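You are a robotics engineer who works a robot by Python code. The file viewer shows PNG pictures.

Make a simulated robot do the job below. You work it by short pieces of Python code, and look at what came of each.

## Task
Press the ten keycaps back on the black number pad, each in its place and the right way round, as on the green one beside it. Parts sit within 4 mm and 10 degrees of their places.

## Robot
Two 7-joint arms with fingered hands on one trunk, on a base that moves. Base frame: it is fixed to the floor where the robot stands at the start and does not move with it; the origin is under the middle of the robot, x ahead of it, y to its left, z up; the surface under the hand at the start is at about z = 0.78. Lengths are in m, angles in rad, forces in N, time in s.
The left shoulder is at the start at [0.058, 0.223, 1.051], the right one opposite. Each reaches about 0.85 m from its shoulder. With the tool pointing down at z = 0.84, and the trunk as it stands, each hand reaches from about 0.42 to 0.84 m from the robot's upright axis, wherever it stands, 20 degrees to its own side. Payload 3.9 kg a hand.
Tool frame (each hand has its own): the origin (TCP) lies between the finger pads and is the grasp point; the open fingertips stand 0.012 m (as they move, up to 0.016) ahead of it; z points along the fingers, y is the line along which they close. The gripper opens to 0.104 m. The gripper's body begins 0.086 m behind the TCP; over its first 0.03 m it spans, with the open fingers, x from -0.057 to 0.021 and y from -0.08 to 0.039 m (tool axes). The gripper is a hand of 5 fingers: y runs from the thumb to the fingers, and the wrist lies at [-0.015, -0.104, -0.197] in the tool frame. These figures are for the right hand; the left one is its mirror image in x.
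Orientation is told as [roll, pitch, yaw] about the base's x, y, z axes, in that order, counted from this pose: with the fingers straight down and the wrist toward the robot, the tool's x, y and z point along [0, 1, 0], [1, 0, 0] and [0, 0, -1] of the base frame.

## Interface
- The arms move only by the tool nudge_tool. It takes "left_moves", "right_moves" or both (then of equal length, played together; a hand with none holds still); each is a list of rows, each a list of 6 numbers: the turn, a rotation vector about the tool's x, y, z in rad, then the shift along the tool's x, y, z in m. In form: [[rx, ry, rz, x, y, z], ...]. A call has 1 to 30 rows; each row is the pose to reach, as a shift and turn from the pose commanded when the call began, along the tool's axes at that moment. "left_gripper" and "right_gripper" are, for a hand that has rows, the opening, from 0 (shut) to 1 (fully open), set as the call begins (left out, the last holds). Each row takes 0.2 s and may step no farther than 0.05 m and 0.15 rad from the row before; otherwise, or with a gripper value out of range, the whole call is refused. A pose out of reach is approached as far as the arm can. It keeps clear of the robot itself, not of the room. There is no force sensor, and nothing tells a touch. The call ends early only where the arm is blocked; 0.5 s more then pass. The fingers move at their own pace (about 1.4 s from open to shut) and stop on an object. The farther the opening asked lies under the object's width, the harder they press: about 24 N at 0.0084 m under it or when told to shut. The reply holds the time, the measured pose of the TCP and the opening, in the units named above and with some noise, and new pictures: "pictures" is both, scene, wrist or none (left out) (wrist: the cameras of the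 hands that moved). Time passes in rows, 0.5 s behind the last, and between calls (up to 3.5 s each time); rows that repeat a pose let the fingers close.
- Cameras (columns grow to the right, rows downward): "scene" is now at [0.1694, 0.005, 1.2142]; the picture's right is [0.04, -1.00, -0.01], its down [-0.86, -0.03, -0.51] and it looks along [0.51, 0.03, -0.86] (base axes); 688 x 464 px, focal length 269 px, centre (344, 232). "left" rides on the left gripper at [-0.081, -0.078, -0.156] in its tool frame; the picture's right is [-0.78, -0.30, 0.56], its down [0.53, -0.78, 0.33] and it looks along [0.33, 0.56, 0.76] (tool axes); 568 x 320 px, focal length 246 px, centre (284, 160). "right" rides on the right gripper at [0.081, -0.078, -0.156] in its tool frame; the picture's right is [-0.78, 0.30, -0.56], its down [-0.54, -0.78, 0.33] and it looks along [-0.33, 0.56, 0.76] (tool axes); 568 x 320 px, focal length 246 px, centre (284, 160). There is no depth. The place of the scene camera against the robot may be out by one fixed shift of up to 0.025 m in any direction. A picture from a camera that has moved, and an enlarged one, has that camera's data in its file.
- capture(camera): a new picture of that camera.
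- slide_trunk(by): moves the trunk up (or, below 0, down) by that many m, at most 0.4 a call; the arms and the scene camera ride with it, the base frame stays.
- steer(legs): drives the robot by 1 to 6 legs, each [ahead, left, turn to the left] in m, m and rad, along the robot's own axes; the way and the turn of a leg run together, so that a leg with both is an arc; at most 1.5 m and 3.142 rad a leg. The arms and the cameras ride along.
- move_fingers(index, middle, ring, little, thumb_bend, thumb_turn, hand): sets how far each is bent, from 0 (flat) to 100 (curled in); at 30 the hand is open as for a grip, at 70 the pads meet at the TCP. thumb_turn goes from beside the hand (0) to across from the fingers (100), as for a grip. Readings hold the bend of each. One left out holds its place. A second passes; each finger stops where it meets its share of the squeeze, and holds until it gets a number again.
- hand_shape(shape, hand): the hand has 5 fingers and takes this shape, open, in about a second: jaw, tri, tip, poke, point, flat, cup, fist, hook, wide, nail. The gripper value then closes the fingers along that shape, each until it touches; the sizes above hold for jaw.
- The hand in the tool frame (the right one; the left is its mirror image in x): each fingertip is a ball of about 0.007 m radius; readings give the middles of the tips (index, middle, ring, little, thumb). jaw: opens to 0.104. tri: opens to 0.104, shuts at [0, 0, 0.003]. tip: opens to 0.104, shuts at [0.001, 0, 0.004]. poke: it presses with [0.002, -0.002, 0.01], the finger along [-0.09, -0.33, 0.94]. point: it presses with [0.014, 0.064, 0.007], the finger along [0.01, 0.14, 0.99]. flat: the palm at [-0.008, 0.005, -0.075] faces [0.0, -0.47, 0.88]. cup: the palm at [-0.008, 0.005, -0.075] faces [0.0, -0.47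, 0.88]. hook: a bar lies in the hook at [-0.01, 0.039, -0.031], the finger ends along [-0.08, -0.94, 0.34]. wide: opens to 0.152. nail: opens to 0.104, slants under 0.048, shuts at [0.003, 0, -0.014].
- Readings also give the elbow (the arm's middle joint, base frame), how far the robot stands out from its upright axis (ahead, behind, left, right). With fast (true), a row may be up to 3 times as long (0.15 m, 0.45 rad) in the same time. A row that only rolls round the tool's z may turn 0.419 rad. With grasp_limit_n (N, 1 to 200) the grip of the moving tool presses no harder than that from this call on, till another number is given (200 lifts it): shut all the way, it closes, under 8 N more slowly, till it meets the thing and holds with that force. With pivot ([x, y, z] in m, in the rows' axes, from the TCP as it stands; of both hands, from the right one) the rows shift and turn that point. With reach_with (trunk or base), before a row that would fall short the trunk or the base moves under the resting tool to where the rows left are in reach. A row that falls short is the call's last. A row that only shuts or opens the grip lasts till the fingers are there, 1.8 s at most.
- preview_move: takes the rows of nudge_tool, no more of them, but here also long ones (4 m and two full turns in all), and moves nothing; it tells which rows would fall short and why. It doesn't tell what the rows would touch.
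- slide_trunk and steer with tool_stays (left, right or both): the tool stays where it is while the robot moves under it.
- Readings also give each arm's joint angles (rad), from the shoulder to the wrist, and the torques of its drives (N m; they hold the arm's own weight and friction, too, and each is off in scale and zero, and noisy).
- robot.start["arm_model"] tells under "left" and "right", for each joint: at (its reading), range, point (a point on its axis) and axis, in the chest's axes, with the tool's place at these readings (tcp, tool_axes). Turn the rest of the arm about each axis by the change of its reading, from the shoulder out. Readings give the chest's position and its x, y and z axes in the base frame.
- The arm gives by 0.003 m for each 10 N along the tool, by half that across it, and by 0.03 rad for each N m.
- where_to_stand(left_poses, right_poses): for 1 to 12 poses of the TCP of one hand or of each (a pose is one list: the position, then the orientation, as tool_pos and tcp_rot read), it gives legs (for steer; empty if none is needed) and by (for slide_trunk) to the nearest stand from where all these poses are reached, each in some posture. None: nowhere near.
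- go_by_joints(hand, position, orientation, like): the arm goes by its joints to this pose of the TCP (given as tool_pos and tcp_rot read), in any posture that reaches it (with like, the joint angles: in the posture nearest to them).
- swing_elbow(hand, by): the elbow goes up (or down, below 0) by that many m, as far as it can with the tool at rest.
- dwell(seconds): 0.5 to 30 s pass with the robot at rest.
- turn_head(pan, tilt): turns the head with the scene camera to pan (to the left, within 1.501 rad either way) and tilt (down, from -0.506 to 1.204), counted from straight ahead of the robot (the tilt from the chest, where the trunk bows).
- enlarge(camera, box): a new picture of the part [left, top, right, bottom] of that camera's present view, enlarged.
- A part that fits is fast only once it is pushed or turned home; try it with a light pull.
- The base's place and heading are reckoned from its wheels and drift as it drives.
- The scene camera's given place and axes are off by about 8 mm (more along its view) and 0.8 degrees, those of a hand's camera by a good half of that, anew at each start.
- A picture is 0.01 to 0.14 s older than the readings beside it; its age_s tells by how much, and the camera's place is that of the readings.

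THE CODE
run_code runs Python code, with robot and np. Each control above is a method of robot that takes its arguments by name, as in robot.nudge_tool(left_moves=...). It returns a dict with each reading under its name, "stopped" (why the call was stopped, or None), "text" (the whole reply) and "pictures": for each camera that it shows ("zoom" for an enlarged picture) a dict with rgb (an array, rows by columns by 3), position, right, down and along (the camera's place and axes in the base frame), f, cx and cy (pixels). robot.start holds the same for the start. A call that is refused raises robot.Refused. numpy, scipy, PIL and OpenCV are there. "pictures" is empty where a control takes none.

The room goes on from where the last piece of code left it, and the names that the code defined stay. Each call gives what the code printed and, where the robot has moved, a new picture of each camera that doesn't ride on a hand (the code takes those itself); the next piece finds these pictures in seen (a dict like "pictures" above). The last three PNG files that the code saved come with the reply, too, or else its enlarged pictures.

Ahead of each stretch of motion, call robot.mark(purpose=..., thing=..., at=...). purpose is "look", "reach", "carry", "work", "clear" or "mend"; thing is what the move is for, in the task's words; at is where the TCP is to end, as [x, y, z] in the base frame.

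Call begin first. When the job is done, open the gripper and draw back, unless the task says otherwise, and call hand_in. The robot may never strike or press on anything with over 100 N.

Request:
begin()

```text
The code runs in /workdir/runs/start0.
time_s: 0.0
left_tool_pos: [0.524, 0.323, 1.0414]
left_tcp_rot: [-0.002, 0.002, 0.001]
left_finger_gap: 0.1038
left_shape: jaw
left_bend: [30.0, 30.0, 30.0, 30.0, 30.0, 97.0]
left_fingertips: [[-0.0054, 0.0579, 0.0026], [0.0113, 0.0592, 0.0044], [0.0285, 0.0602, -0.0004], [0.0434, 0.0569, -0.0189], [0.0, -0.0589, 0.0019]]
left_joint angles: [1.403, 0.792, -0.377, 1.808, 0.99, -2.012, 0.482]
left_joint torques: [13.78, 3.51, 2.6, -0.11, -0.11, 0.87, -0.01]
left_elbow: [0.2873, 0.4535, 0.9887]
right_tool_pos: [0.4922, -0.1066, 1.0129]
right_tcp_rot: [0.001, 0.002, -0.001]
right_finger_gap: 0.1036
right_shape: jaw
right_bend: [30.0, 30.0, 30.0, 30.0, 30.0, 97.0]
right_fingertips: [[0.0062, 0.0585, 0.0032], [-0.0109, 0.0591, 0.0045], [-0.0282, 0.0591, -0.0003], [-0.043, 0.0569, -0.0191], [0.0004, -0.0587, 0.0012]]
right_joint angles: [1.742, 0.559, -1.018, 1.983, -2.018, 1.92, -1.95]
right_joint torques: [16.86, -0.17, 4.89, 0.38, -0.84, -0.26, 0.0]
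right_elbow: [0.3442, -0.3809, 1.0631]
trunk travel left (down, up): [-0.175, 0.216]
robot x, y, heading: [-0.0013, 0.0002, -0.0]
stands out: [0.6, 0.423, 0.531, 0.456]
chest position: [0.021, 0.0004, 1.057]
chest axes: [[0.9857, -0.0001, -0.1687], [0.0, 1.0, -0.0008], [0.1687, 0.0008, 0.9857]]
head pan, tilt: [0.04, 0.869]
at 0 s; pictures: scene
```

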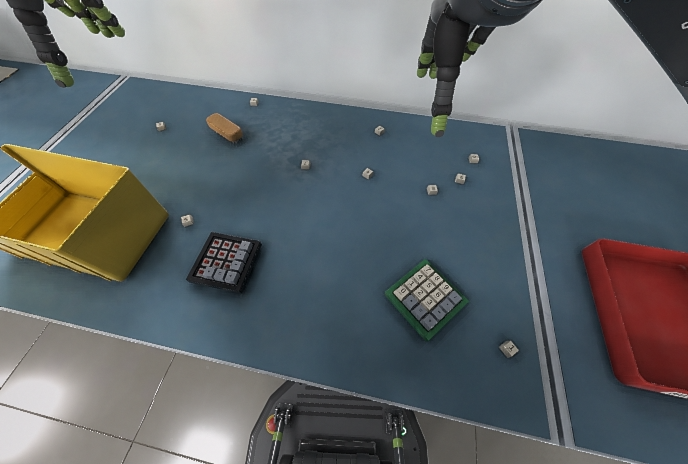

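```python
import pickle, os
from PIL import Image
print(robot.start.keys())
print(robot.start['arm_model'])
sc = robot.start['pictures']['scene']
print({k:v for k,v in sc.items() if k!='rgb'})
r=robot.enlarge(camera='scene', box=[175,220,285,305]); Image.fromarray(r['pictures']['zoom']['rgb']).save('black.png')
print(r['text'])
z_black=r['pictures']['zoom']; print({k:v for k,v in z_black.items() if k!='rgb'}, z_black['rgb'].shape)
r=robot.enlarge(camera='scene', box=[372,255,482,345]); Image.fromarray(r['pictures']['zoom']['rgb']).save('green.png')
z_green=r['pictures']['zoom']
```

```text
dict_keys(['stopped', 'text', 'time_s', 'left_tool_pos', 'left_tcp_rot', 'left_finger_gap', 'left_shape', 'left_bend', 'left_fingertips', 'left_joint angles', 'left_joint torques', 'left_elbow', 'right_tool_pos', 'right_tcp_rot', 'right_finger_gap', 'right_shape', 'right_bend', 'right_fingertips', 'right_joint angles', 'right_joint torques', 'right_elbow', 'trunk travel left (down, up)', 'robot x, y, heading', 'stands out', 'chest position', 'chest axes', 'head pan, tilt', 'pictures', 'arm_model'])
{'left': {'at': [1.40307, 0.79255, -0.37751, 1.80868, 0.98873, -2.01236, 0.48241], 'range': [[-1.15192, 2.96706], [-0.40143, 2.56563], [-2.56563, 2.56563], [0.03491, 2.51327], [-2.86234, 2.86234], [-2.00713, 2.00713], [-3.00197, 3.00197]], 'point': [[0.0376, 0.1527, 0.0005], [0.0376, 0.2222, 0.0005], [0.1056, 0.2922, -0.0108], [0.2726, 0.4504, -0.0197], [0.311, 0.4224, 0.0669], [0.3598, 0.336, 0.2471], [0.3998, 0.3361, 0.2094]], 'axis': [[0.0001, -1.0, -0.0008], [0.1647, -0.0007, 0.9863], [-0.6923, -0.7123, 0.1151], [0.5923, -0.6522, -0.4731], [-0.2373, 0.42, -0.876], [-0.3176, -0.8857, -0.3386], [-0.7286, -0.0006, 0.685]], 'slides': [False, False, False, False, False, False, False], 'tcp':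 [0.4962, 0.3212, 0.0704], 'tool_axes': [[-0.0002, 1.0, 0.0007], [0.9855, 0.0, 0.1697], [0.1697, 0.0007, -0.9855]]}, 'right': {'at': [1.74131, 0.55833, -1.01718, 1.98269, -2.01795, 1.91899, -1.94988], 'range': [[-1.15192, 2.96706], [-0.40143, 2.56563], [-2.56563, 2.56563], [0.03491, 2.51327], [-2.86234, 2.86234], [-2.00713, 2.00713], [-3.00197, 3.00197]], 'point': [[0.0376, -0.1544, 0.0002], [0.0376, -0.2239, 0.0002], [0.1197, -0.2759, 0.0145], [0.3184, -0.383, 0.0597], [0.3355, -0.3025, 0.1143], [0.3334, -0.123, 0.2147], [0.3735, -0.123, 0.177]], 'axis': [[0.0001, -1.0, -0.0008], [0.1718, 0.0008, -0.9851], [0.8356, -0.5298, 0.1453], [-0.4205, -0.4465, 0.7898], [-0.0105, 0.8728, 0.4879], [-0.6362, 0.3706, -0.6767], [0.7287, 0.0006, -0.6848]], 'slides': [False, False, False, False, False, False, False], 'tcp': [0.4698, -0.1079, 0.038], 'tool_axes': [[-0.0001, 1.0, 0.0008], [0.9855, -0.0001, 0.1699], [0.1699, 0.0008, -0.9855]]}}
{'position': array([0.1694, 0.005 , 1.2142]), 'right': array([ 0.0395, -0.9992, -0.006 ]), 'down': array([-0.8609, -0.031 , -0.5079]), 'along': array([ 0.5073,  0.0252, -0.8614]), 'f': 269.2, 'cx': 344.0, 'cy': 232.0, 'age_s': 0.036}
5.46 times; it has an f, cx and cy of its own
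{'position': array([0.1694, 0.005 , 1.2142]), 'right': array([ 0.0395, -0.9992, -0.006 ]), 'down': array([-0.8609, -0.031 , -0.5079]), 'along': array([ 0.5073,  0.0252, -0.8614]), 'f': 1469.5, 'cx': 966.3, 'cy': 65.5, 'age_s': 0.036} (464, 688, 3)
at 0 s; pictures: black.png, green.png
```

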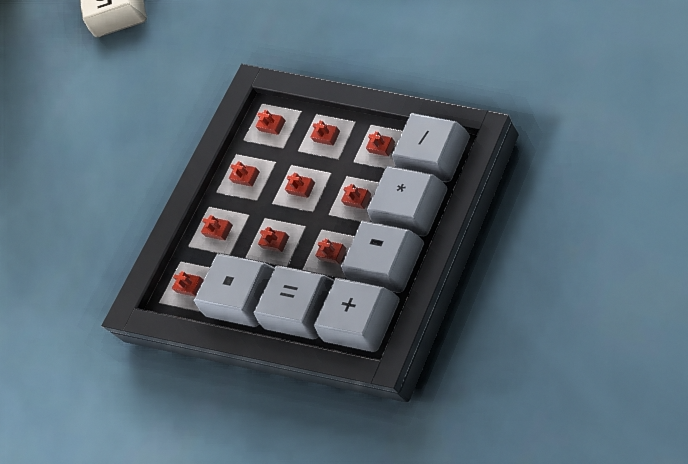

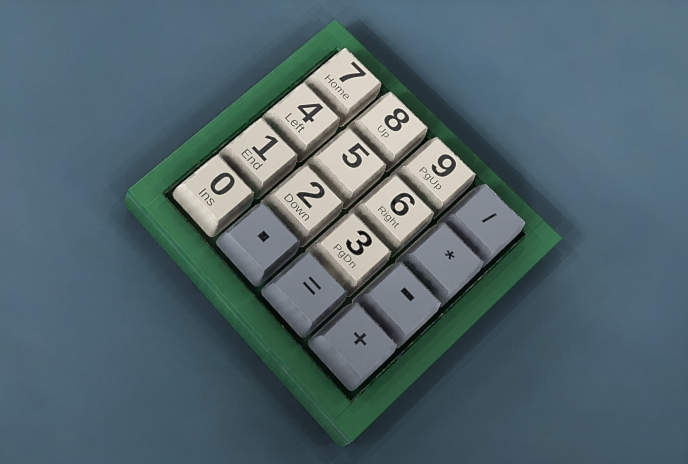

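```python
caps_px=[(160,126),(254,102),(186,220),(305,164),(379,131),(367,173),(432,189),(460,178),(474,158),(509,349)]
zs=[]
tiles=[]
for (u,v) in caps_px:
    r=robot.enlarge(camera='scene', box=[u-30,v-20,u+30,v+20]); z=r['pictures']['zoom']; zs.append(z)
    print(r['text'], z['f'], z['cx'], z['cy'], z['rgb'].shape)
    tiles.append(z['rgb'][72:392,184:504])
im=np.vstack([np.hstack(tiles[:5]),np.hstack(tiles[5:])])
Image.fromarray(im).save('caps.png')
```

```text
11.47 times; it has an f, cx and cy of its own 3086.7 2453.9 1447.5 (464, 688, 3)
11.47 times; it has an f, cx and cy of its own 3086.7 1376.0 1722.7 (464, 688, 3)
11.47 times; it has an f, cx and cy of its own 3086.7 2155.7 369.6 (464, 688, 3)
11.47 times; it has an f, cx and cy of its own 3086.7 791.2 1011.7 (464, 688, 3)
11.47 times; it has an f, cx and cy of its own 3086.7 -57.3 1390.1 (464, 688, 3)
11.47 times; it has an f, cx and cy of its own 3086.7 80.3 908.5 (464, 688, 3)
11.47 times; it has an f, cx and cy of its own 3086.7 -665.1 725.1 (464, 688, 3)
11.47 times; it has an f, cx and cy of its own 3086.7 -986.1 851.2 (464, 688, 3)
11.47 times; it has an f, cx and cy of its own 3086.7 -1146.7 1080.5 (464, 688, 3)
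11.47 times; it has an f, cx and cy of its own 3086.7 -1548.0 -1109.6 (464, 688, 3)
at 0 s; pictures: caps.png
```

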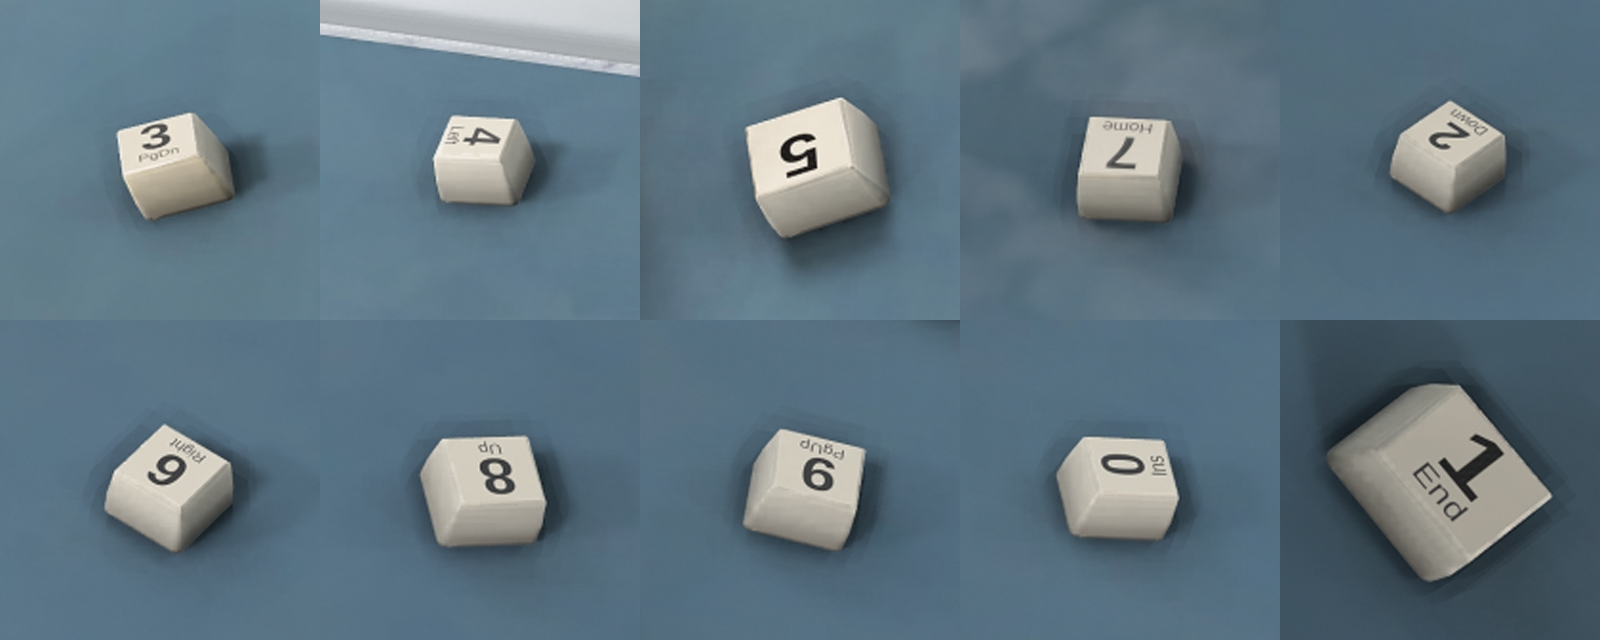

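```python
import cv2
from scipy.spatial.transform import Rotation as Rot
def ray(p,u,v):
    d=np.array(p['along'])+np.array(p['right'])*(u-p['cx'])/p['f']+np.array(p['down'])*(v-p['cy'])/p['f']
    return np.array(p['position']),d/np.linalg.norm(d)
def hit(p,u,v,z):
    o,d=ray(p,u,v); return o+d*(z-o[2])/d[2]
def proj(p,X):
    X=np.asarray(X,float); q=X-np.array(p['position']); a=q@np.array(p['along'])
    return np.stack([p['cx']+p['f']*(q@np.array(p['right']))/a, p['cy']+p['f']*(q@np.array(p['down']))/a],-1)
names=['3','4','5','7','2','6','8','9','0','1']
for n,(u,v) in zip(names,caps_px): print(n,hit(sc,u,v,0.786).round(3))
print('black',hit(sc,226,262,0.8),'green',hit(sc,428,298,0.8))
r=robot.capture(camera='left'); L0=r['pictures']['left']
r=robot.capture(camera='right'); R0=r['pictures']['right']
for p in (L0,R0): print({k:v for k,v in p.items() if k!='rgb'})
Image.fromarray(L0['rgb']).resize((1136,640),Image.LANCZOS).save('l.png');Image.fromarray(R0['rgb']).resize((1136,640),Image.LANCZOS).save('r.png')
```

```text
3 [0.703 0.474 0.786]
4 [0.804 0.266 0.786]
5 [0.437 0.319 0.786]
7 [0.59  0.109 0.786]
2 [ 0.702 -0.054  0.786]
6 [ 0.568 -0.025  0.786]
8 [ 0.529 -0.157  0.786]
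9 [ 0.561 -0.219  0.786]
0 [ 0.62  -0.26   0.786]
1 [ 0.231 -0.232  0.786]
black [0.34770346 0.21302533 0.8       ] green [ 0.29878384 -0.11835762  0.8       ]
{'position': array([0.4456, 0.2406, 1.1962]), 'right': array([-0.2983, -0.7769, -0.5545]), 'down': array([-0.7766,  0.5353, -0.3322]), 'along': array([ 0.5549,  0.3314, -0.763 ]), 'f': 245.8, 'cx': 284.0, 'cy': 160.0, 'age_s': 0.027}
{'position': array([ 0.4146, -0.0242,  1.1715]), 'right': array([ 0.296 , -0.7761,  0.5567]), 'down': array([-0.777 , -0.5347, -0.3322]), 'along': array([ 0.5556, -0.3343, -0.7614]), 'f': 245.8, 'cx': 284.0, 'cy': 160.0, 'age_s': 0.054}
at 0 s; pictures: l.png, r.png
```

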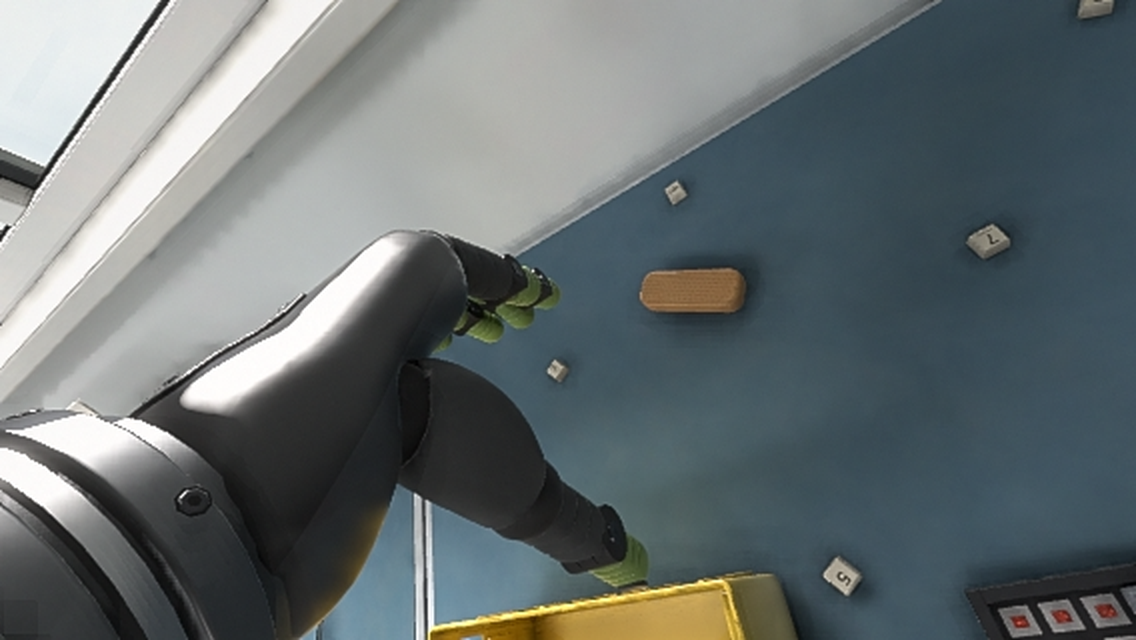

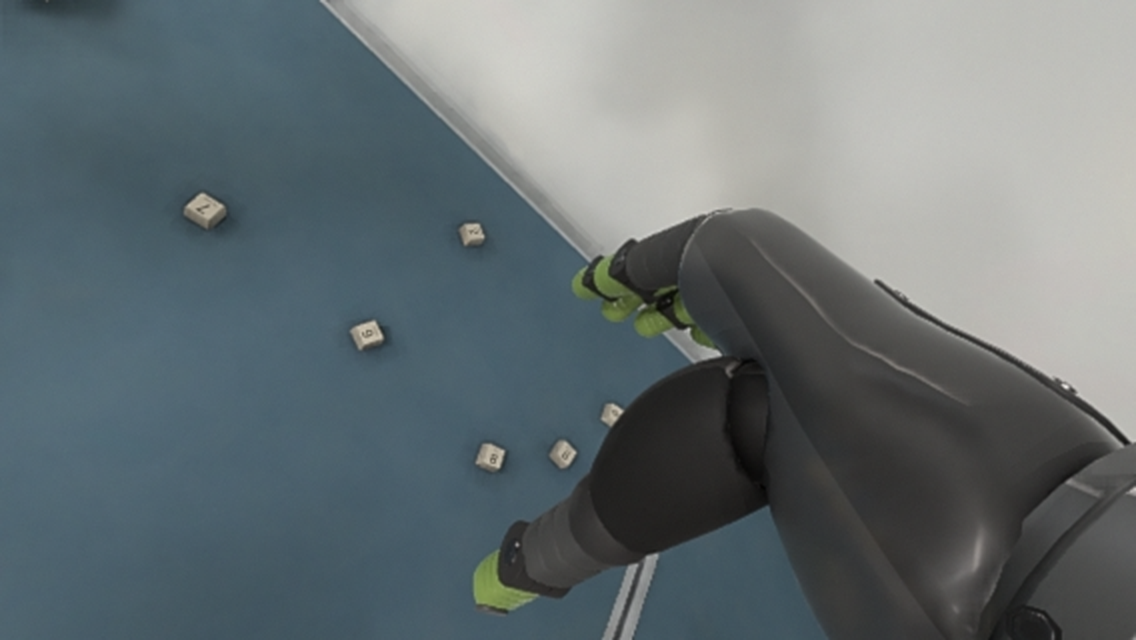

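```python
def zoom(cam,u,v,k=6.0):
    W,H=(688,464) if cam=='scene' else (568,320)
    w,h=W/k/2,H/k/2
    u=min(max(u,w),W-w); v=min(max(v,h),H-h)
    r=robot.enlarge(camera=cam, box=[float(u-w),float(v-h),float(u+w),float(v+h)])
    return r['pictures']['zoom']
def save(img,name,k=1):
    im=Image.fromarray(np.ascontiguousarray(img))
    if k!=1: im=im.resize((int(im.width*k),int(im.height*k)),Image.LANCZOS)
    im.save(name)
zb=zoom('scene',226,263); save(zb['rgb'],'a.png',2); print({k:v for k,v in zb.items() if k!='rgb'},zb['rgb'].shape)
zl=zoom('left',525,300); save(zl['rgb'],'b.png',2); print({k:v for k,v in zl.items() if k!='rgb'},zl['rgb'].shape)
zr=zoom('right',102,105); save(zr['rgb'],'c.png',2); print({k:v for k,v in zr.items() if k!='rgb'})
```

```text
{'position': array([0.1694, 0.005 , 1.2142]), 'right': array([ 0.0395, -0.9992, -0.006 ]), 'down': array([-0.8609, -0.031 , -0.5079]), 'along': array([ 0.5073,  0.0252, -0.8614]), 'f': 1613.7, 'cx': 1051.4, 'cy': 46.2, 'age_s': 0.036} (464, 688, 3)
{'position': array([0.4456, 0.2406, 1.1962]), 'right': array([-0.2983, -0.7769, -0.5545]), 'down': array([-0.7766,  0.5353, -0.3322]), 'along': array([ 0.5549,  0.3314, -0.763 ]), 'f': 1474.2, 'cx': -1135.4, 'cy': -639.7, 'age_s': 0.027} (320, 568, 3)
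{'position': array([ 0.4146, -0.0242,  1.1715]), 'right': array([ 0.296 , -0.7761,  0.5567]), 'down': array([-0.777 , -0.5347, -0.3322]), 'along': array([ 0.5556, -0.3343, -0.7614]), 'f': 1472.9, 'cx': 1374.6, 'cy': 489.6, 'age_s': 0.054}
at 0 s; pictures: a.png, b.png, c.png
```

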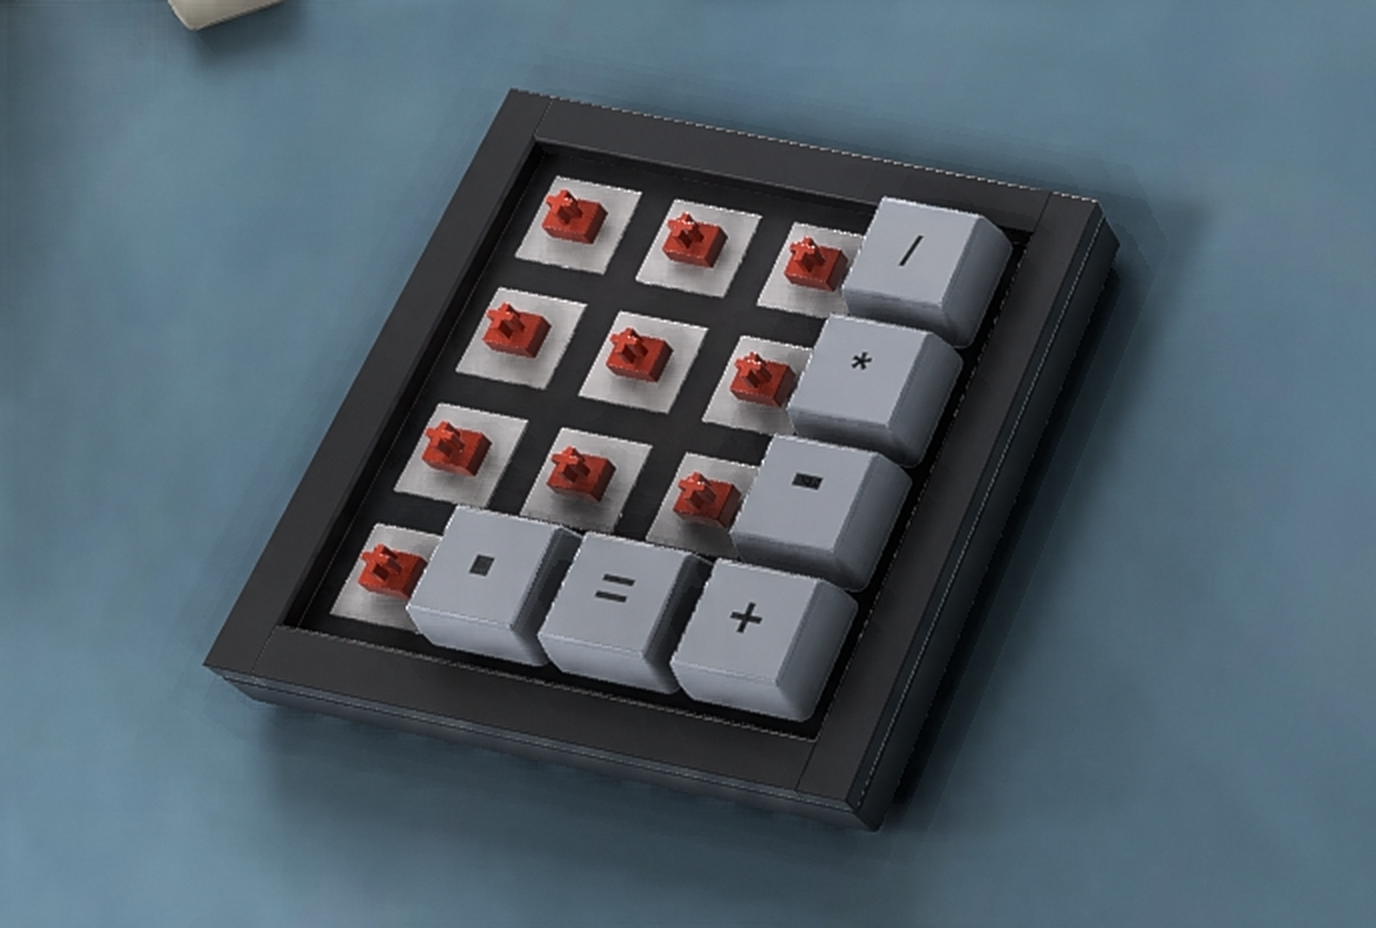

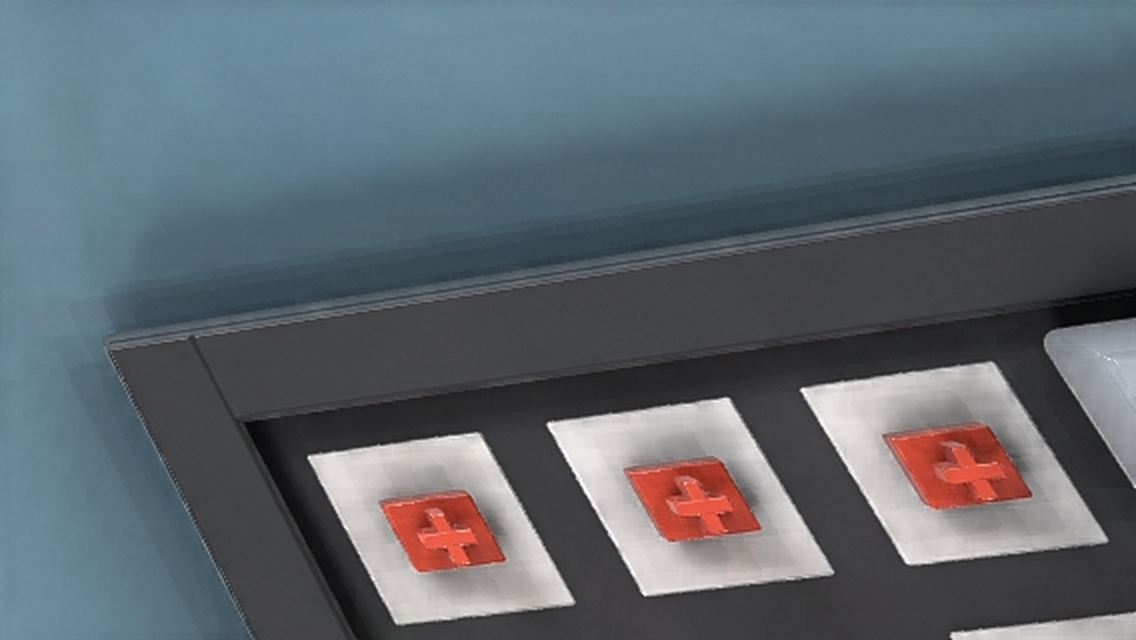

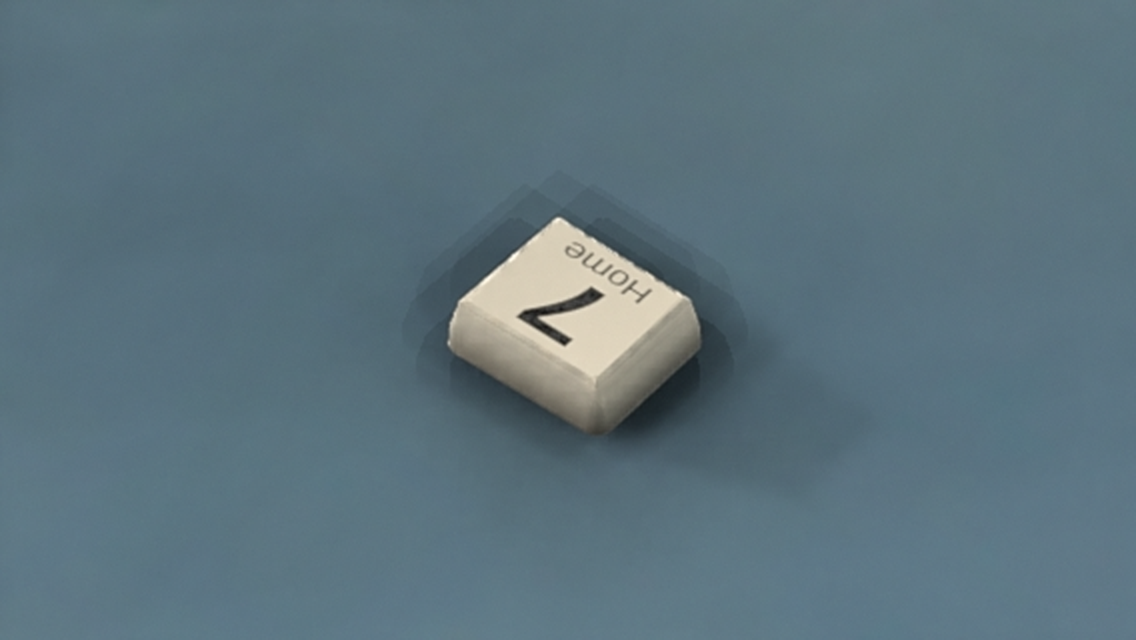

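```python
from scipy.optimize import least_squares
from scipy.ndimage import map_coordinates, gaussian_filter
from scipy.spatial import ConvexHull
S0={n:zoom('scene',u,v) for n,(u,v) in zip(names,caps_px)}
Lpx={'3':(278,185),'4':(338,96),'5':(421,288),'7':(494,120),'6':(547,4)}
Rpx={'7':(102,105),'2':(236,117),'6':(183,167),'8':(245,228),'9':(281,227),'0':(305,207)}
L0z={n:zoom('left',*p) for n,p in Lpx.items()}
R0z={n:zoom('right',*p) for n,p in Rpx.items()}
def tozoom(base,z,u,v):
    return (u-base['cx'])/base['f']*z['f']+z['cx'], (v-base['cy'])/base['f']*z['f']+z['cy']
def crop(img,u,v,h=110):
    P=np.pad(img,((h,h),(h,h),(0,0))); u=int(round(u));v=int(round(v))
    return P[v:v+2*h,u:u+2*h]
t1=[crop(L0z[n]['rgb'],*tozoom(L0,L0z[n],*Lpx[n])) for n in Lpx]+[np.zeros((220,220,3),np.uint8)]
t2=[crop(R0z[n]['rgb'],*tozoom(R0,R0z[n],*Rpx[n])) for n in Rpx]
save(np.vstack([np.hstack(t1),np.hstack(t2)]),'a.png',1.2)
z=S0['1']; save(crop(z['rgb'],*tozoom(sc,z,509,349),90),'b.png',5)
z=S0['5']; save(crop(z['rgb'],*tozoom(sc,z,186,220),70),'c.png',6)
for i in range(3):
    r=robot.capture(camera='left'); print(r['pictures']['left']['position'], r['pictures']['left']['along'], r['text'], r.keys())
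```

```text
[0.4456 0.2406 1.1962] [ 0.5549  0.3314 -0.763 ] taken dict_keys(['stopped', 'text', 'taken', 'pictures'])
[0.4456 0.2406 1.1962] [ 0.5549  0.3314 -0.763 ] taken dict_keys(['stopped', 'text', 'taken', 'pictures'])
[0.4456 0.2406 1.1962] [ 0.5549  0.3314 -0.763 ] taken dict_keys(['stopped', 'text', 'taken', 'pictures'])
at 0 s; pictures: a.png, b.png, c.png
```

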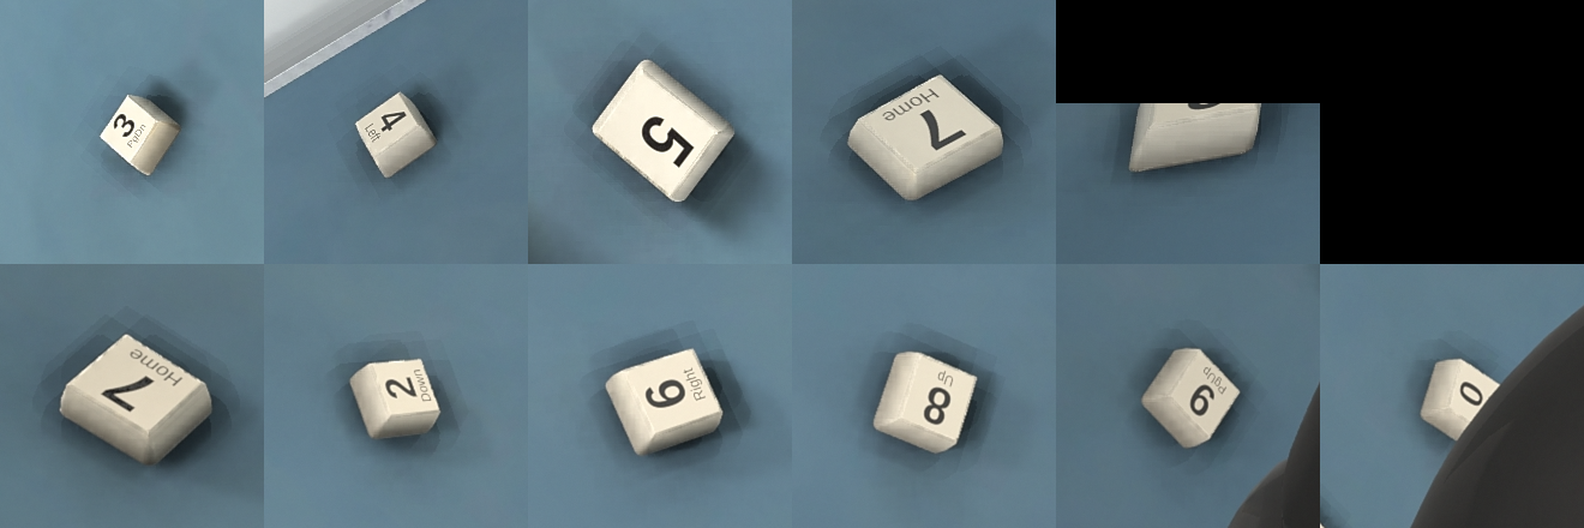

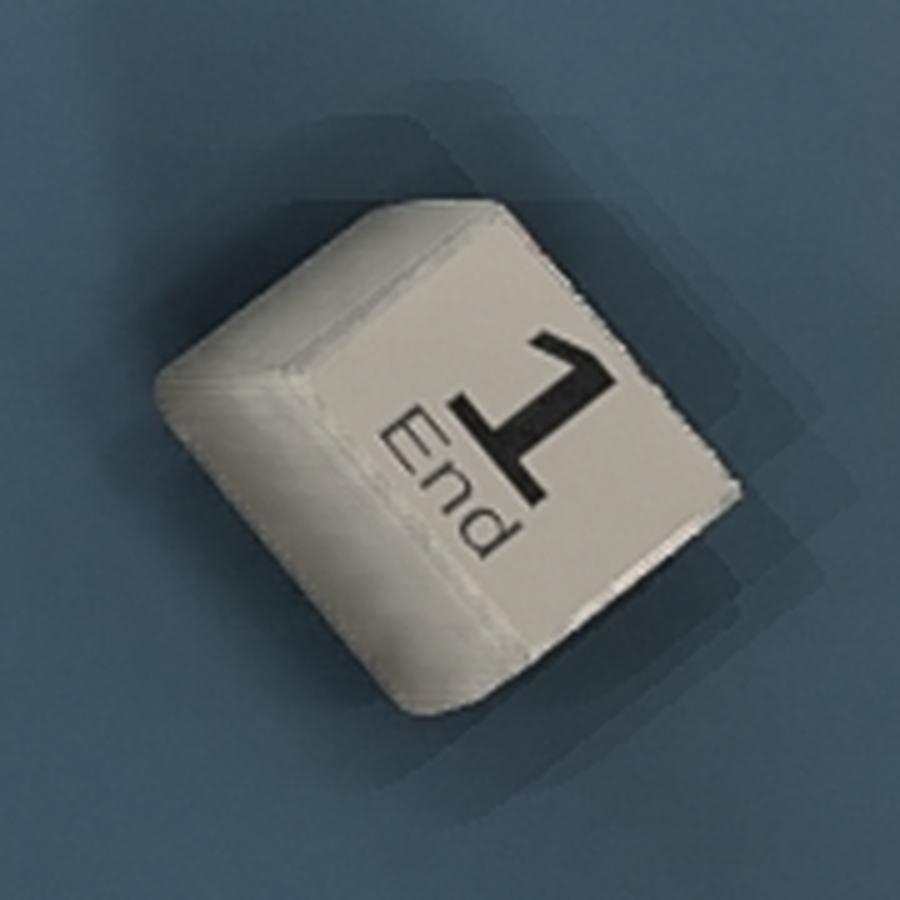

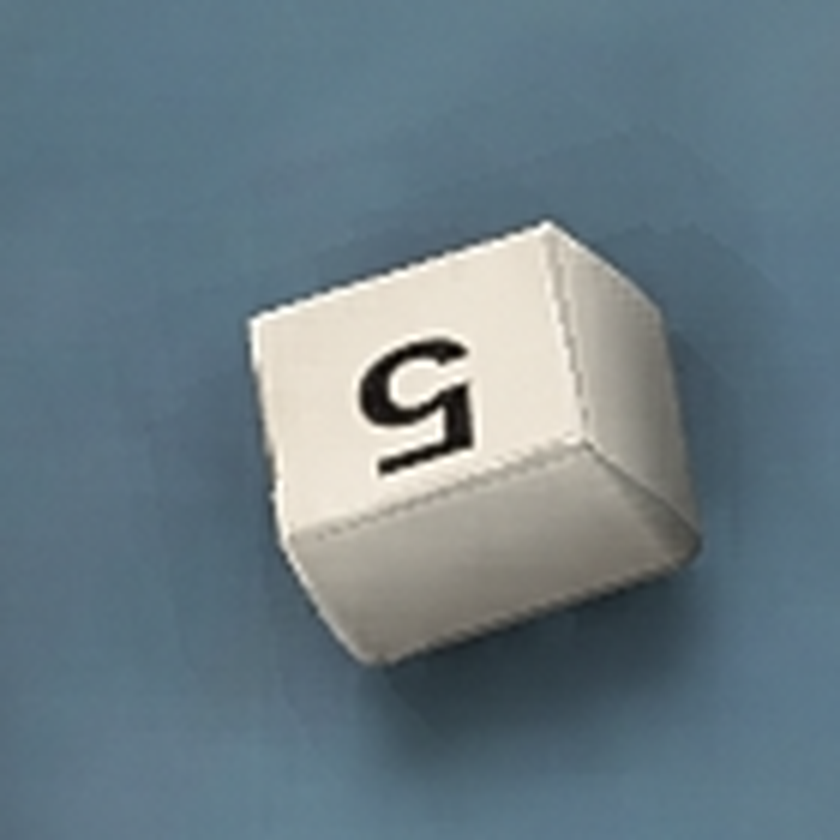

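```python
def camfix(p,c):
    Rn=np.stack([p['right'],p['down'],p['along']],1)
    U,_,Vt=np.linalg.svd(Rn); Rn=U@Vt
    Rt=Rn@Rot.from_rotvec(c[3:6]).as_matrix()
    q=dict(p); q['position']=np.array(p['position'])+Rn@c[:3]; q['right'],q['down'],q['along']=Rt.T
    return q
def ring(a,r,z,n=5):
    pts=[]
    for k in range(4):
        c=np.array([np.cos(np.pi/4+k*np.pi/2),np.sin(np.pi/4+k*np.pi/2)])*np.sqrt(2)*(a-r)
        for t in np.linspace(0,np.pi/2,n): pts.append([c[0]+r*np.cos(t+k*np.pi/2),c[1]+r*np.sin(t+k*np.pi/2),z])
    return np.array(pts)
def capmodel(s):
    a0,r0,a1,r1,a2,r2,H=s
    return np.vstack([ring(a0,r0,0),ring(a1,r1,H*0.45),ring(a2,r2,H)])
def Rz(a): return Rot.from_euler('z',a).as_matrix()
def contour(z,u,v):
    img=z['rgb'].astype(float)
    m=((img[...,0]-img[...,2])>-6)&(img[...,0]>70)
    m=cv2.morphologyEx(m.astype(np.uint8),cv2.MORPH_OPEN,np.ones((3,3)))
    n,lab,st,cen=cv2.connectedComponentsWithStats(m)
    best=min([i for i in range(1,n) if st[i,4]>300],key=lambda i:np.hypot(cen[i,0]-u,cen[i,1]-v))
    ys,xs=np.nonzero(lab==best); P=np.stack([xs,ys],1).astype(float)
    hull=P[ConvexHull(P).vertices]
    return refine_poly(z,hull,3.0)
def refine_poly(z,hull,rng,step=1.5,ch=0,minG=4):
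    # hull in pixel-index coords, CCW by ConvexHull; returns edge points (continuous coords, +0.5) and normals
    g=gaussian_filter(z['rgb'][...,ch].astype(float),0.7)
    out=[];c=hull.mean(0)
    Lc=np.r_[0,np.cumsum(np.linalg.norm(np.roll(hull,-1,0)-hull,axis=1))]
    Hc=np.vstack([hull,hull[:1]])
    f=lambda s:np.stack([np.interp(s%Lc[-1],Lc,Hc[:,0]),np.interp(s%Lc[-1],Lc,Hc[:,1])],-1)
    ts=np.arange(-rng,rng+0.01,0.25)
    for s in np.arange(0,Lc[-1],step):
        p=f(s); t=f(s+1.5)-f(s-1.5); t/=np.linalg.norm(t); nrm=np.array([t[1],-t[0]])
        if nrm@(p-c)<0: nrm=-nrm
        pp=p[None]+ts[:,None]*nrm
        if pp.min()<2 or pp[:,0].max()>g.shape[1]-3 or pp[:,1].max()>g.shape[0]-3: continue
        pr=map_coordinates(g,[pp[:,1],pp[:,0]],order=3,prefilter=False); d=-np.gradient(pr,ts)
        i=np.argmax(d)
        if i<1 or i>len(ts)-2 or d[i]<minG: continue
        o=0.5*(d[i-1]-d[i+1])/(d[i-1]-2*d[i]+d[i+1]-1e-9)
        out.append(p+nrm*(ts[i]+o*0.25)+0.5)
    return np.array(out)
def hulldist(P2,pts):
    eq=ConvexHull(P2).equations
    return (pts@eq[:,:2].T+eq[:,2]).max(1)
obs=[]
for n,(u,v) in zip(names,caps_px): obs.append(('scene',n,S0[n],contour(S0[n],*tozoom(sc,S0[n],u,v))))
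for n in '3457': obs.append(('left',n,L0z[n],contour(L0z[n],*tozoom(L0,L0z[n],*Lpx[n]))))
for n in '72689': obs.append(('right',n,R0z[n],contour(R0z[n],*tozoom(R0,R0z[n],*Rpx[n]))))
yaw0={'3':10,'4':-95,'5':200,'7':180,'2':130,'6':140,'8':185,'9':165,'0':92,'1':-45}
def unpack(x):
    return dict(scene=x[0:6],left=x[6:12],right=x[12:18]),x[18],x[19:26],{n:x[26+3*i:29+3*i] for i,n in enumerate(names)}
s0=np.array([.009,.0015,.0087,.0015,.0072,.0005,.010])
x0=np.r_[np.zeros(18),0.78,s0,np.concatenate([np.r_[hit(sc,u,v,0.786)[:2],np.radians(yaw0[n])] for n,(u,v) in zip(names,caps_px)])]
def res(x,w=1.0):
    C,zt,s,P=unpack(x); M=capmodel(s); out=[]
    for cam,n,z,pts in obs:
        X=M@Rz(P[n][2]).T+np.r_[P[n][:2],zt]
        P2=proj(camfix(z,C[cam]),X)
        if w<1: out.append((P2.mean(0)-pts.mean(0))*0.3); out.append(hulldist(P2-P2.mean(0)+pts.mean(0),pts)*0.1)
        else: out.append(hulldist(P2,pts)*0.4)
    out+= [C['scene'][:3]/0.015,C['scene'][3:]/0.01,C['left'][:3]/0.003,C['left'][3:]/0.006,C['right'][:3]/0.003,C['right'][3:]/0.006,(s-s0)/0.002]
    return np.concatenate(out)
xs_=np.r_[np.full(18,0.01),0.01,np.full(7,0.001),np.tile([.01,.01,.3],10)]
o=least_squares(res,x0,args=(0.5,),x_scale=xs_,max_nfev=30)
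o=least_squares(res,o.x,x_scale=xs_,loss='soft_l1',max_nfev=30)
C,zt,shp,P=unpack(o.x)
np.set_printoptions(precision=4,suppress=True,linewidth=160)
print(C,zt,shp*1000)
M=capmodel(shp)
for cam,n,z,pts in obs:
    d=hulldist(proj(camfix(z,C[cam]),M@Rz(P[n][2]).T+np.r_[P[n][:2],zt]),pts); print(cam,n,len(pts),d.mean().round(2),d.std().round(2))
for n in names: print(n,P[n][:2],np.degrees(P[n][2]).round(1))
```

```text
{'scene': array([ 0.0108, -0.0071, -0.0006, -0.0002,  0.0044, -0.0082]), 'left': array([-0.001 ,  0.0003, -0.0121,  0.0043, -0.0045,  0.004 ]), 'right': array([-0.0016, -0.0003,  0.006 , -0.0053, -0.0001, -0.0035])} 0.7917293513440832 [8.9127 1.9951 8.4327 0.8384 7.6334 0.4207 9.3054]
scene 3 123 0.01 0.56
scene 4 95 0.01 0.59
scene 5 156 -0.13 0.36
scene 7 128 -0.13 0.35
scene 2 114 0.01 0.36
scene 6 127 -0.01 0.45
scene 8 140 -0.07 0.15
scene 9 137 -0.04 0.2
scene 0 133 -0.04 0.15
scene 1 214 0.06 0.14
left 3 126 -0.05 0.33
left 4 131 -0.04 0.24
left 5 226 -0.15 0.32
left 7 230 0.06 0.13
right 7 230 0.01 0.64
right 2 152 0.09 0.17
right 6 186 0.06 0.28
right 8 179 0.03 0.15
right 9 162 0.02 0.13
3 [0.6941 0.4493] 26.6
4 [0.7972 0.2497] -92.3
5 [0.436  0.2978] 205.7
7 [0.5872 0.0938] 178.8
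2 [ 0.7033 -0.067 ] 136.5
6 [ 0.568 -0.039] 142.8
8 [ 0.5305 -0.1684] 184.9
9 [ 0.5627 -0.2301] 163.5
0 [ 0.6219 -0.2691] 89.2
1 [ 0.2385 -0.2435] -57.0
at 0 s; pictures: none, as the robot has not moved
```

```python
grid={'7':(0,0),'8':(0,1),'9':(0,2),'/':(0,3),'4':(1,0),'5':(1,1),'6':(1,2),'*':(1,3),'1':(2,0),'2':(2,1),'3':(2,2),'-':(2,3),'0':(3,0),'.':(3,1),'=':(3,2),'+':(3,3)}
# pad frame: x = 'up' of the legends, y = left, origin at grid centre, z from the table
def slot(k,p): r,c=grid[k]; return np.array([(1.5-r)*p,(1.5-c)*p])
CN={'TL':(1,1),'TR':(1,-1),'BR':(-1,-1),'BL':(-1,1),'C':(0,0)}
po=[]
def add(cam,z,kind,k,**cs):
    for c,uv in cs.items(): po.append((cam,z,kind,k,c,np.array(uv)/2.0))
add('scene',zb,'w','7',TL=(556,177),TR=(642,191),BR=(602,274),BL=(515,261))
add('scene',zb,'w','8',TL=(673,199),TR=(761,213),BR=(725,296),BL=(636,284))
add('scene',zb,'w','9',TL=(792,222),BL=(757,306))
add('scene',zb,'w','4',TL=(499,288),TR=(587,302),BR=(546,389),BL=(456,374))
add('scene',zb,'w','5',TL=(619,311),TR=(709,326),BR=(670,412),BL=(579,398))
add('scene',zb,'w','6',TL=(740,336),BL=(704,423))
add('scene',zb,'w','1',TL=(438,404),TR=(528,418),BR=(486,507),BL=(394,491))
add('scene',zb,'w','2',TL=(561,428),TR=(652,444))
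add('scene',zb,'w','3',TL=(684,453),BL=(648,542))
add('scene',zb,'w','0',TL=(376,523),BL=(331,615))
add('scene',zb,'o',None,TL=(513,89),TR=(1101,200),BR=(851,806),BL=(203,664))
add('scene',zb,'b',None,TR=(1120,243),BR=(875,832))
add('scene',zb,'i',None,TL=(535,137),TR=(1035,232),BR=(815,740),BL=(275,625))
add('scene',zb,'t','/',TL=(883,197),TR=(976,213),BR=(948,306),BL=(849,290))
add('scene',zb,'t','+',TL=(717,559),TR=(818,577),BR=(782,682),BL=(678,662))
add('scene',zb,'x','7',C=(562,200)); add('scene',zb,'x','5',C=(627,338)); add('scene',zb,'x','1',C=(443,431))
add('left',zl,'w','7',TL=(308,455),TR=(481,433),BR=(576,604),BL=(396,625))
add('left',zl,'w','8',TL=(547,422),TR=(730,398),BR=(833,574),BL=(643,596))
add('left',zl,'w','9',TL=(801,389),TR=(993,362),BR=(1109,542),BL=(907,565))
add('left',zl,'o',None,TL=(108,350)); add('left',zl,'i',None,TL=(243,421))
add('left',zl,'x','7',C=(448,541));add('left',zl,'x','8',C=(701,507));add('left',zl,'x','9',C=(971,471))
# g: px,py,yaw,pitch,w half,zw,ox,oy,zr,ix,iy,zcap,zx
g0=np.array([0.35,0.195,-0.14,0.01905,0.007,0.012,0.05,0.05,0.016,0.04,0.04,0.028,0.02])
def padpt(g,kind,k,c,ztop_a=0.0076):
    s=np.array(CN[c],float)
    if kind=='w': return np.r_[slot(k,g[3])+s*g[4],g[5]]
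    if kind=='o': return np.r_[s*g[6:8],g[8]]
    if kind=='b': return np.r_[s*g[6:8],0]
    if kind=='i': return np.r_[s*g[9:11],g[8]]
    if kind=='t': return np.r_[slot(k,g[3])+s*ztop_a,g[11]]
    if kind=='x': return np.r_[slot(k,g[3]),g[12]]
def res2(x,pitchw=0):
    C,zt,s,P=unpack(x); g=x[56:]; M=capmodel(s); out=[]
    for cam,n,z,pts in obs:
        X=M@Rz(P[n][2]).T+np.r_[P[n][:2],zt]
        out.append(hulldist(proj(camfix(z,C[cam]),X),pts)*0.25)
    for cam,z,kind,k,c,uv in po:
        X=Rz(g[2])@padpt(g,kind,k,c,s[4])+np.r_[g[:2],zt]
        out.append((proj(camfix(z,C[cam]),X)-uv)/1.0)
    pr=np.concatenate([C['scene'][:3]/0.015,C['scene'][3:]/0.01,C['left'][:3]/0.003,C['left'][3:]/0.006,C['right'][:3]/0.003,C['right'][3:]/0.006,(s-s0)/0.002,[(g[3]-0.01905)*pitchw]])
    return np.concatenate(out+[pr/np.sqrt(10)]*10)
for pw in (0,1e5):
    o2=least_squares(res2,np.r_[o.x,g0],args=(pw,),x_scale=np.r_[xs_,0.01,0.01,0.1,np.full(10,0.001)],loss='soft_l1',max_nfev=25)
    C,zt,shp,P=unpack(o2.x); g=o2.x[56:]
    print(C,zt,shp*1000,'\n',g[:2],np.degrees(g[2]),g[3:]*1000,o2.cost)
for n in names: print(n,P[n][:2],np.degrees(P[n][2]).round(1))
for cam,z,kind,k,c,uv in po:
    e=proj(camfix(z,C[cam]),Rz(g[2])@padpt(g,kind,k,c,shp[4])+np.r_[g[:2],zt])-uv
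    if np.abs(e).max()>1: print(cam,kind,k,c,e)
```

```text
{'scene': array([ 0.0113, -0.0026, -0.0012,  0.0005,  0.0049, -0.0076]), 'left': array([-0.0039,  0.0016, -0.0084,  0.0044, -0.0041,  0.0047]), 'right': array([-0.0018,  0.0009,  0.0088, -0.0046,  0.0006, -0.0024])} 0.7815164728993855 [ 9.1137  2.0974  8.6301  0.9     7.3724 -0.4103  9.4643] 
 [0.3553 0.2051] -9.22066878193689 [19.0525  6.9292 11.9728 46.7095 46.5705 15.3452 39.5002 39.3093 25.7495 18.8488] 75.18260420809872
{'scene': array([ 0.0112, -0.0033, -0.0004,  0.0009,  0.0048, -0.0075]), 'left': array([-0.0039,  0.0013, -0.0077,  0.0053, -0.0048,  0.0043]), 'right': array([-0.0018,  0.0003,  0.0095, -0.004 ,  0.0008, -0.002 ])} 0.7813389637719107 [ 9.1168  2.1     8.5985  0.7822  7.3752 -0.3978  9.47  ] 
 [0.3565 0.2053] -9.215479266939381 [19.0497  6.9267 11.8529 46.7443 46.7093 15.2142 39.4971 39.3058 25.5743 18.7372] 74.36823650615266
3 [0.7024 0.4578] 26.6
4 [0.8077 0.254 ] -92.4
5 [0.4388 0.3033] 205.7
7 [0.593 0.095] 178.8
2 [ 0.7115 -0.0692] 136.4
6 [ 0.5733 -0.0405] 142.7
8 [ 0.5349 -0.1725] 184.9
9 [ 0.5677 -0.2355] 163.4
0 [ 0.6282 -0.2754] 89.2
1 [ 0.2368 -0.2488] -57.1
scene w 7 BL [-0.0098 -2.2374]
scene w 8 TL [ 1.1424 -0.0016]
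scene w 8 TR [0.656  1.3406]
scene w 8 BL [-0.3082 -2.0159]
scene w 9 TL [ 1.5432 -0.0177]
scene w 9 BL [-0.1138 -1.1984]
scene w 4 TR [0.0063 1.2336]
scene w 4 BL [-0.0177 -1.5796]
scene w 5 TR [-0.1327  1.1533]
scene w 5 BL [-0.2096 -1.381 ]
scene w 6 TL [ 1.0555 -0.5784]
scene w 6 BL [-0.8893 -1.5804]
scene w 1 TR [0.4823 1.3765]
scene w 3 TL [ 1.4755 -0.3113]
scene w 3 BL [-1.3068 -0.529 ]
scene o None TR [-1.7334 -0.375 ]
scene o None BR [-2.1006 -2.6423]
scene b None TR [2.0814 2.1454]
scene b None BR [4.308  2.0294]
scene i None TR [-1.3983  0.2833]
scene i None BL [2.2376 0.7521]
scene t / TR [2.3306 1.3739]
scene t / BR [-3.2627 -0.2474]
scene t / BL [-2.6861 -1.7173]
scene t + TL [1.1576 0.2823]
scene t + TR [1.7388 1.6803]
scene t + BR [-2.5216  0.1684]
scene t + BL [-2.3985 -0.5849]
scene x 7 C [-0.8723  1.1167]
scene x 5 C [-0.793   1.2785]
scene x 1 C [-1.0883  1.9866]
left i None TL [-1.8932 -0.4456]
left x 7 C [ 0.1843 -1.1313]
at 0 s; pictures: none, as the robot has not moved
```

```python
def seg_edges(z,A,B,pol,rng=4,step=3,ch=1,minG=3,trim=0.12,g=None):
    # A,B continuous px; normal points to the right of A->B ; pol=+1: brighter on the -normal side
    if g is None: g=gaussian_filter(z['rgb'][...,ch].astype(float),0.7)
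    t=B-A; L=np.linalg.norm(t); t=t/L; n=np.array([t[1],-t[0]])
    ts=np.arange(-rng,rng+.01,.25); out=[]
    for s in np.arange(trim*L,(1-trim)*L,step):
        p=A+t*s; pp=p[None]+ts[:,None]*n-0.5
        if pp.min()<2 or pp[:,0].max()>g.shape[1]-3 or pp[:,1].max()>g.shape[0]-3: continue
        d=-np.gradient(map_coordinates(g,[pp[:,1],pp[:,0]],order=3,prefilter=False),ts)
        d=d*pol if pol else np.abs(d)
        i=np.argmax(d)
        if i<1 or i>len(ts)-2 or d[i]<minG: continue
        o=0.5*(d[i-1]-d[i+1])/(d[i-1]-2*d[i]+d[i+1]-1e-9)
        out.append(p+n*(ts[i]+o*.25))
    return np.array(out).reshape(-1,2)
def draw(z,polys,k=2,col=(0,255,0),img=None,pts=None):
    im=cv2.resize(z['rgb'],None,fx=k,fy=k,interpolation=cv2.INTER_CUBIC) if img is None else img
    for Pp in polys: cv2.polylines(im,[np.round((np.asarray(Pp)*k-0.5)*16).astype(np.int32)],True,col,1,cv2.LINE_AA,4)
    if pts is not None:
        for p in pts: cv2.circle(im,tuple(np.round((p*k-.5)*16).astype(int)),16,(255,0,255),-1,cv2.LINE_AA,4)
    return im
def padpolys(g,zt,q):
    W=lambda X:proj(q,np.array(X)@Rz(g[2]).T+np.r_[g[:2],zt])
    cs=['TL','TR','BR','BL']
    ps=[W([padpt(g,'w',k,c) for c in cs]) for k in '0123456789']+[W([padpt(g,kk,None,c) for c in cs]) for kk in 'oib']+[W([padpt(g,'t',k,c) for c in cs]) for k in '/*-+=.']
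    return ps
save(draw(zb,padpolys(g,zt,camfix(zb,C['scene']))),'a.png')
save(draw(zl,padpolys(g,zt,camfix(zl,C['left']))),'b.png')
```

```text
at 0 s; pictures: a.png, b.png
```

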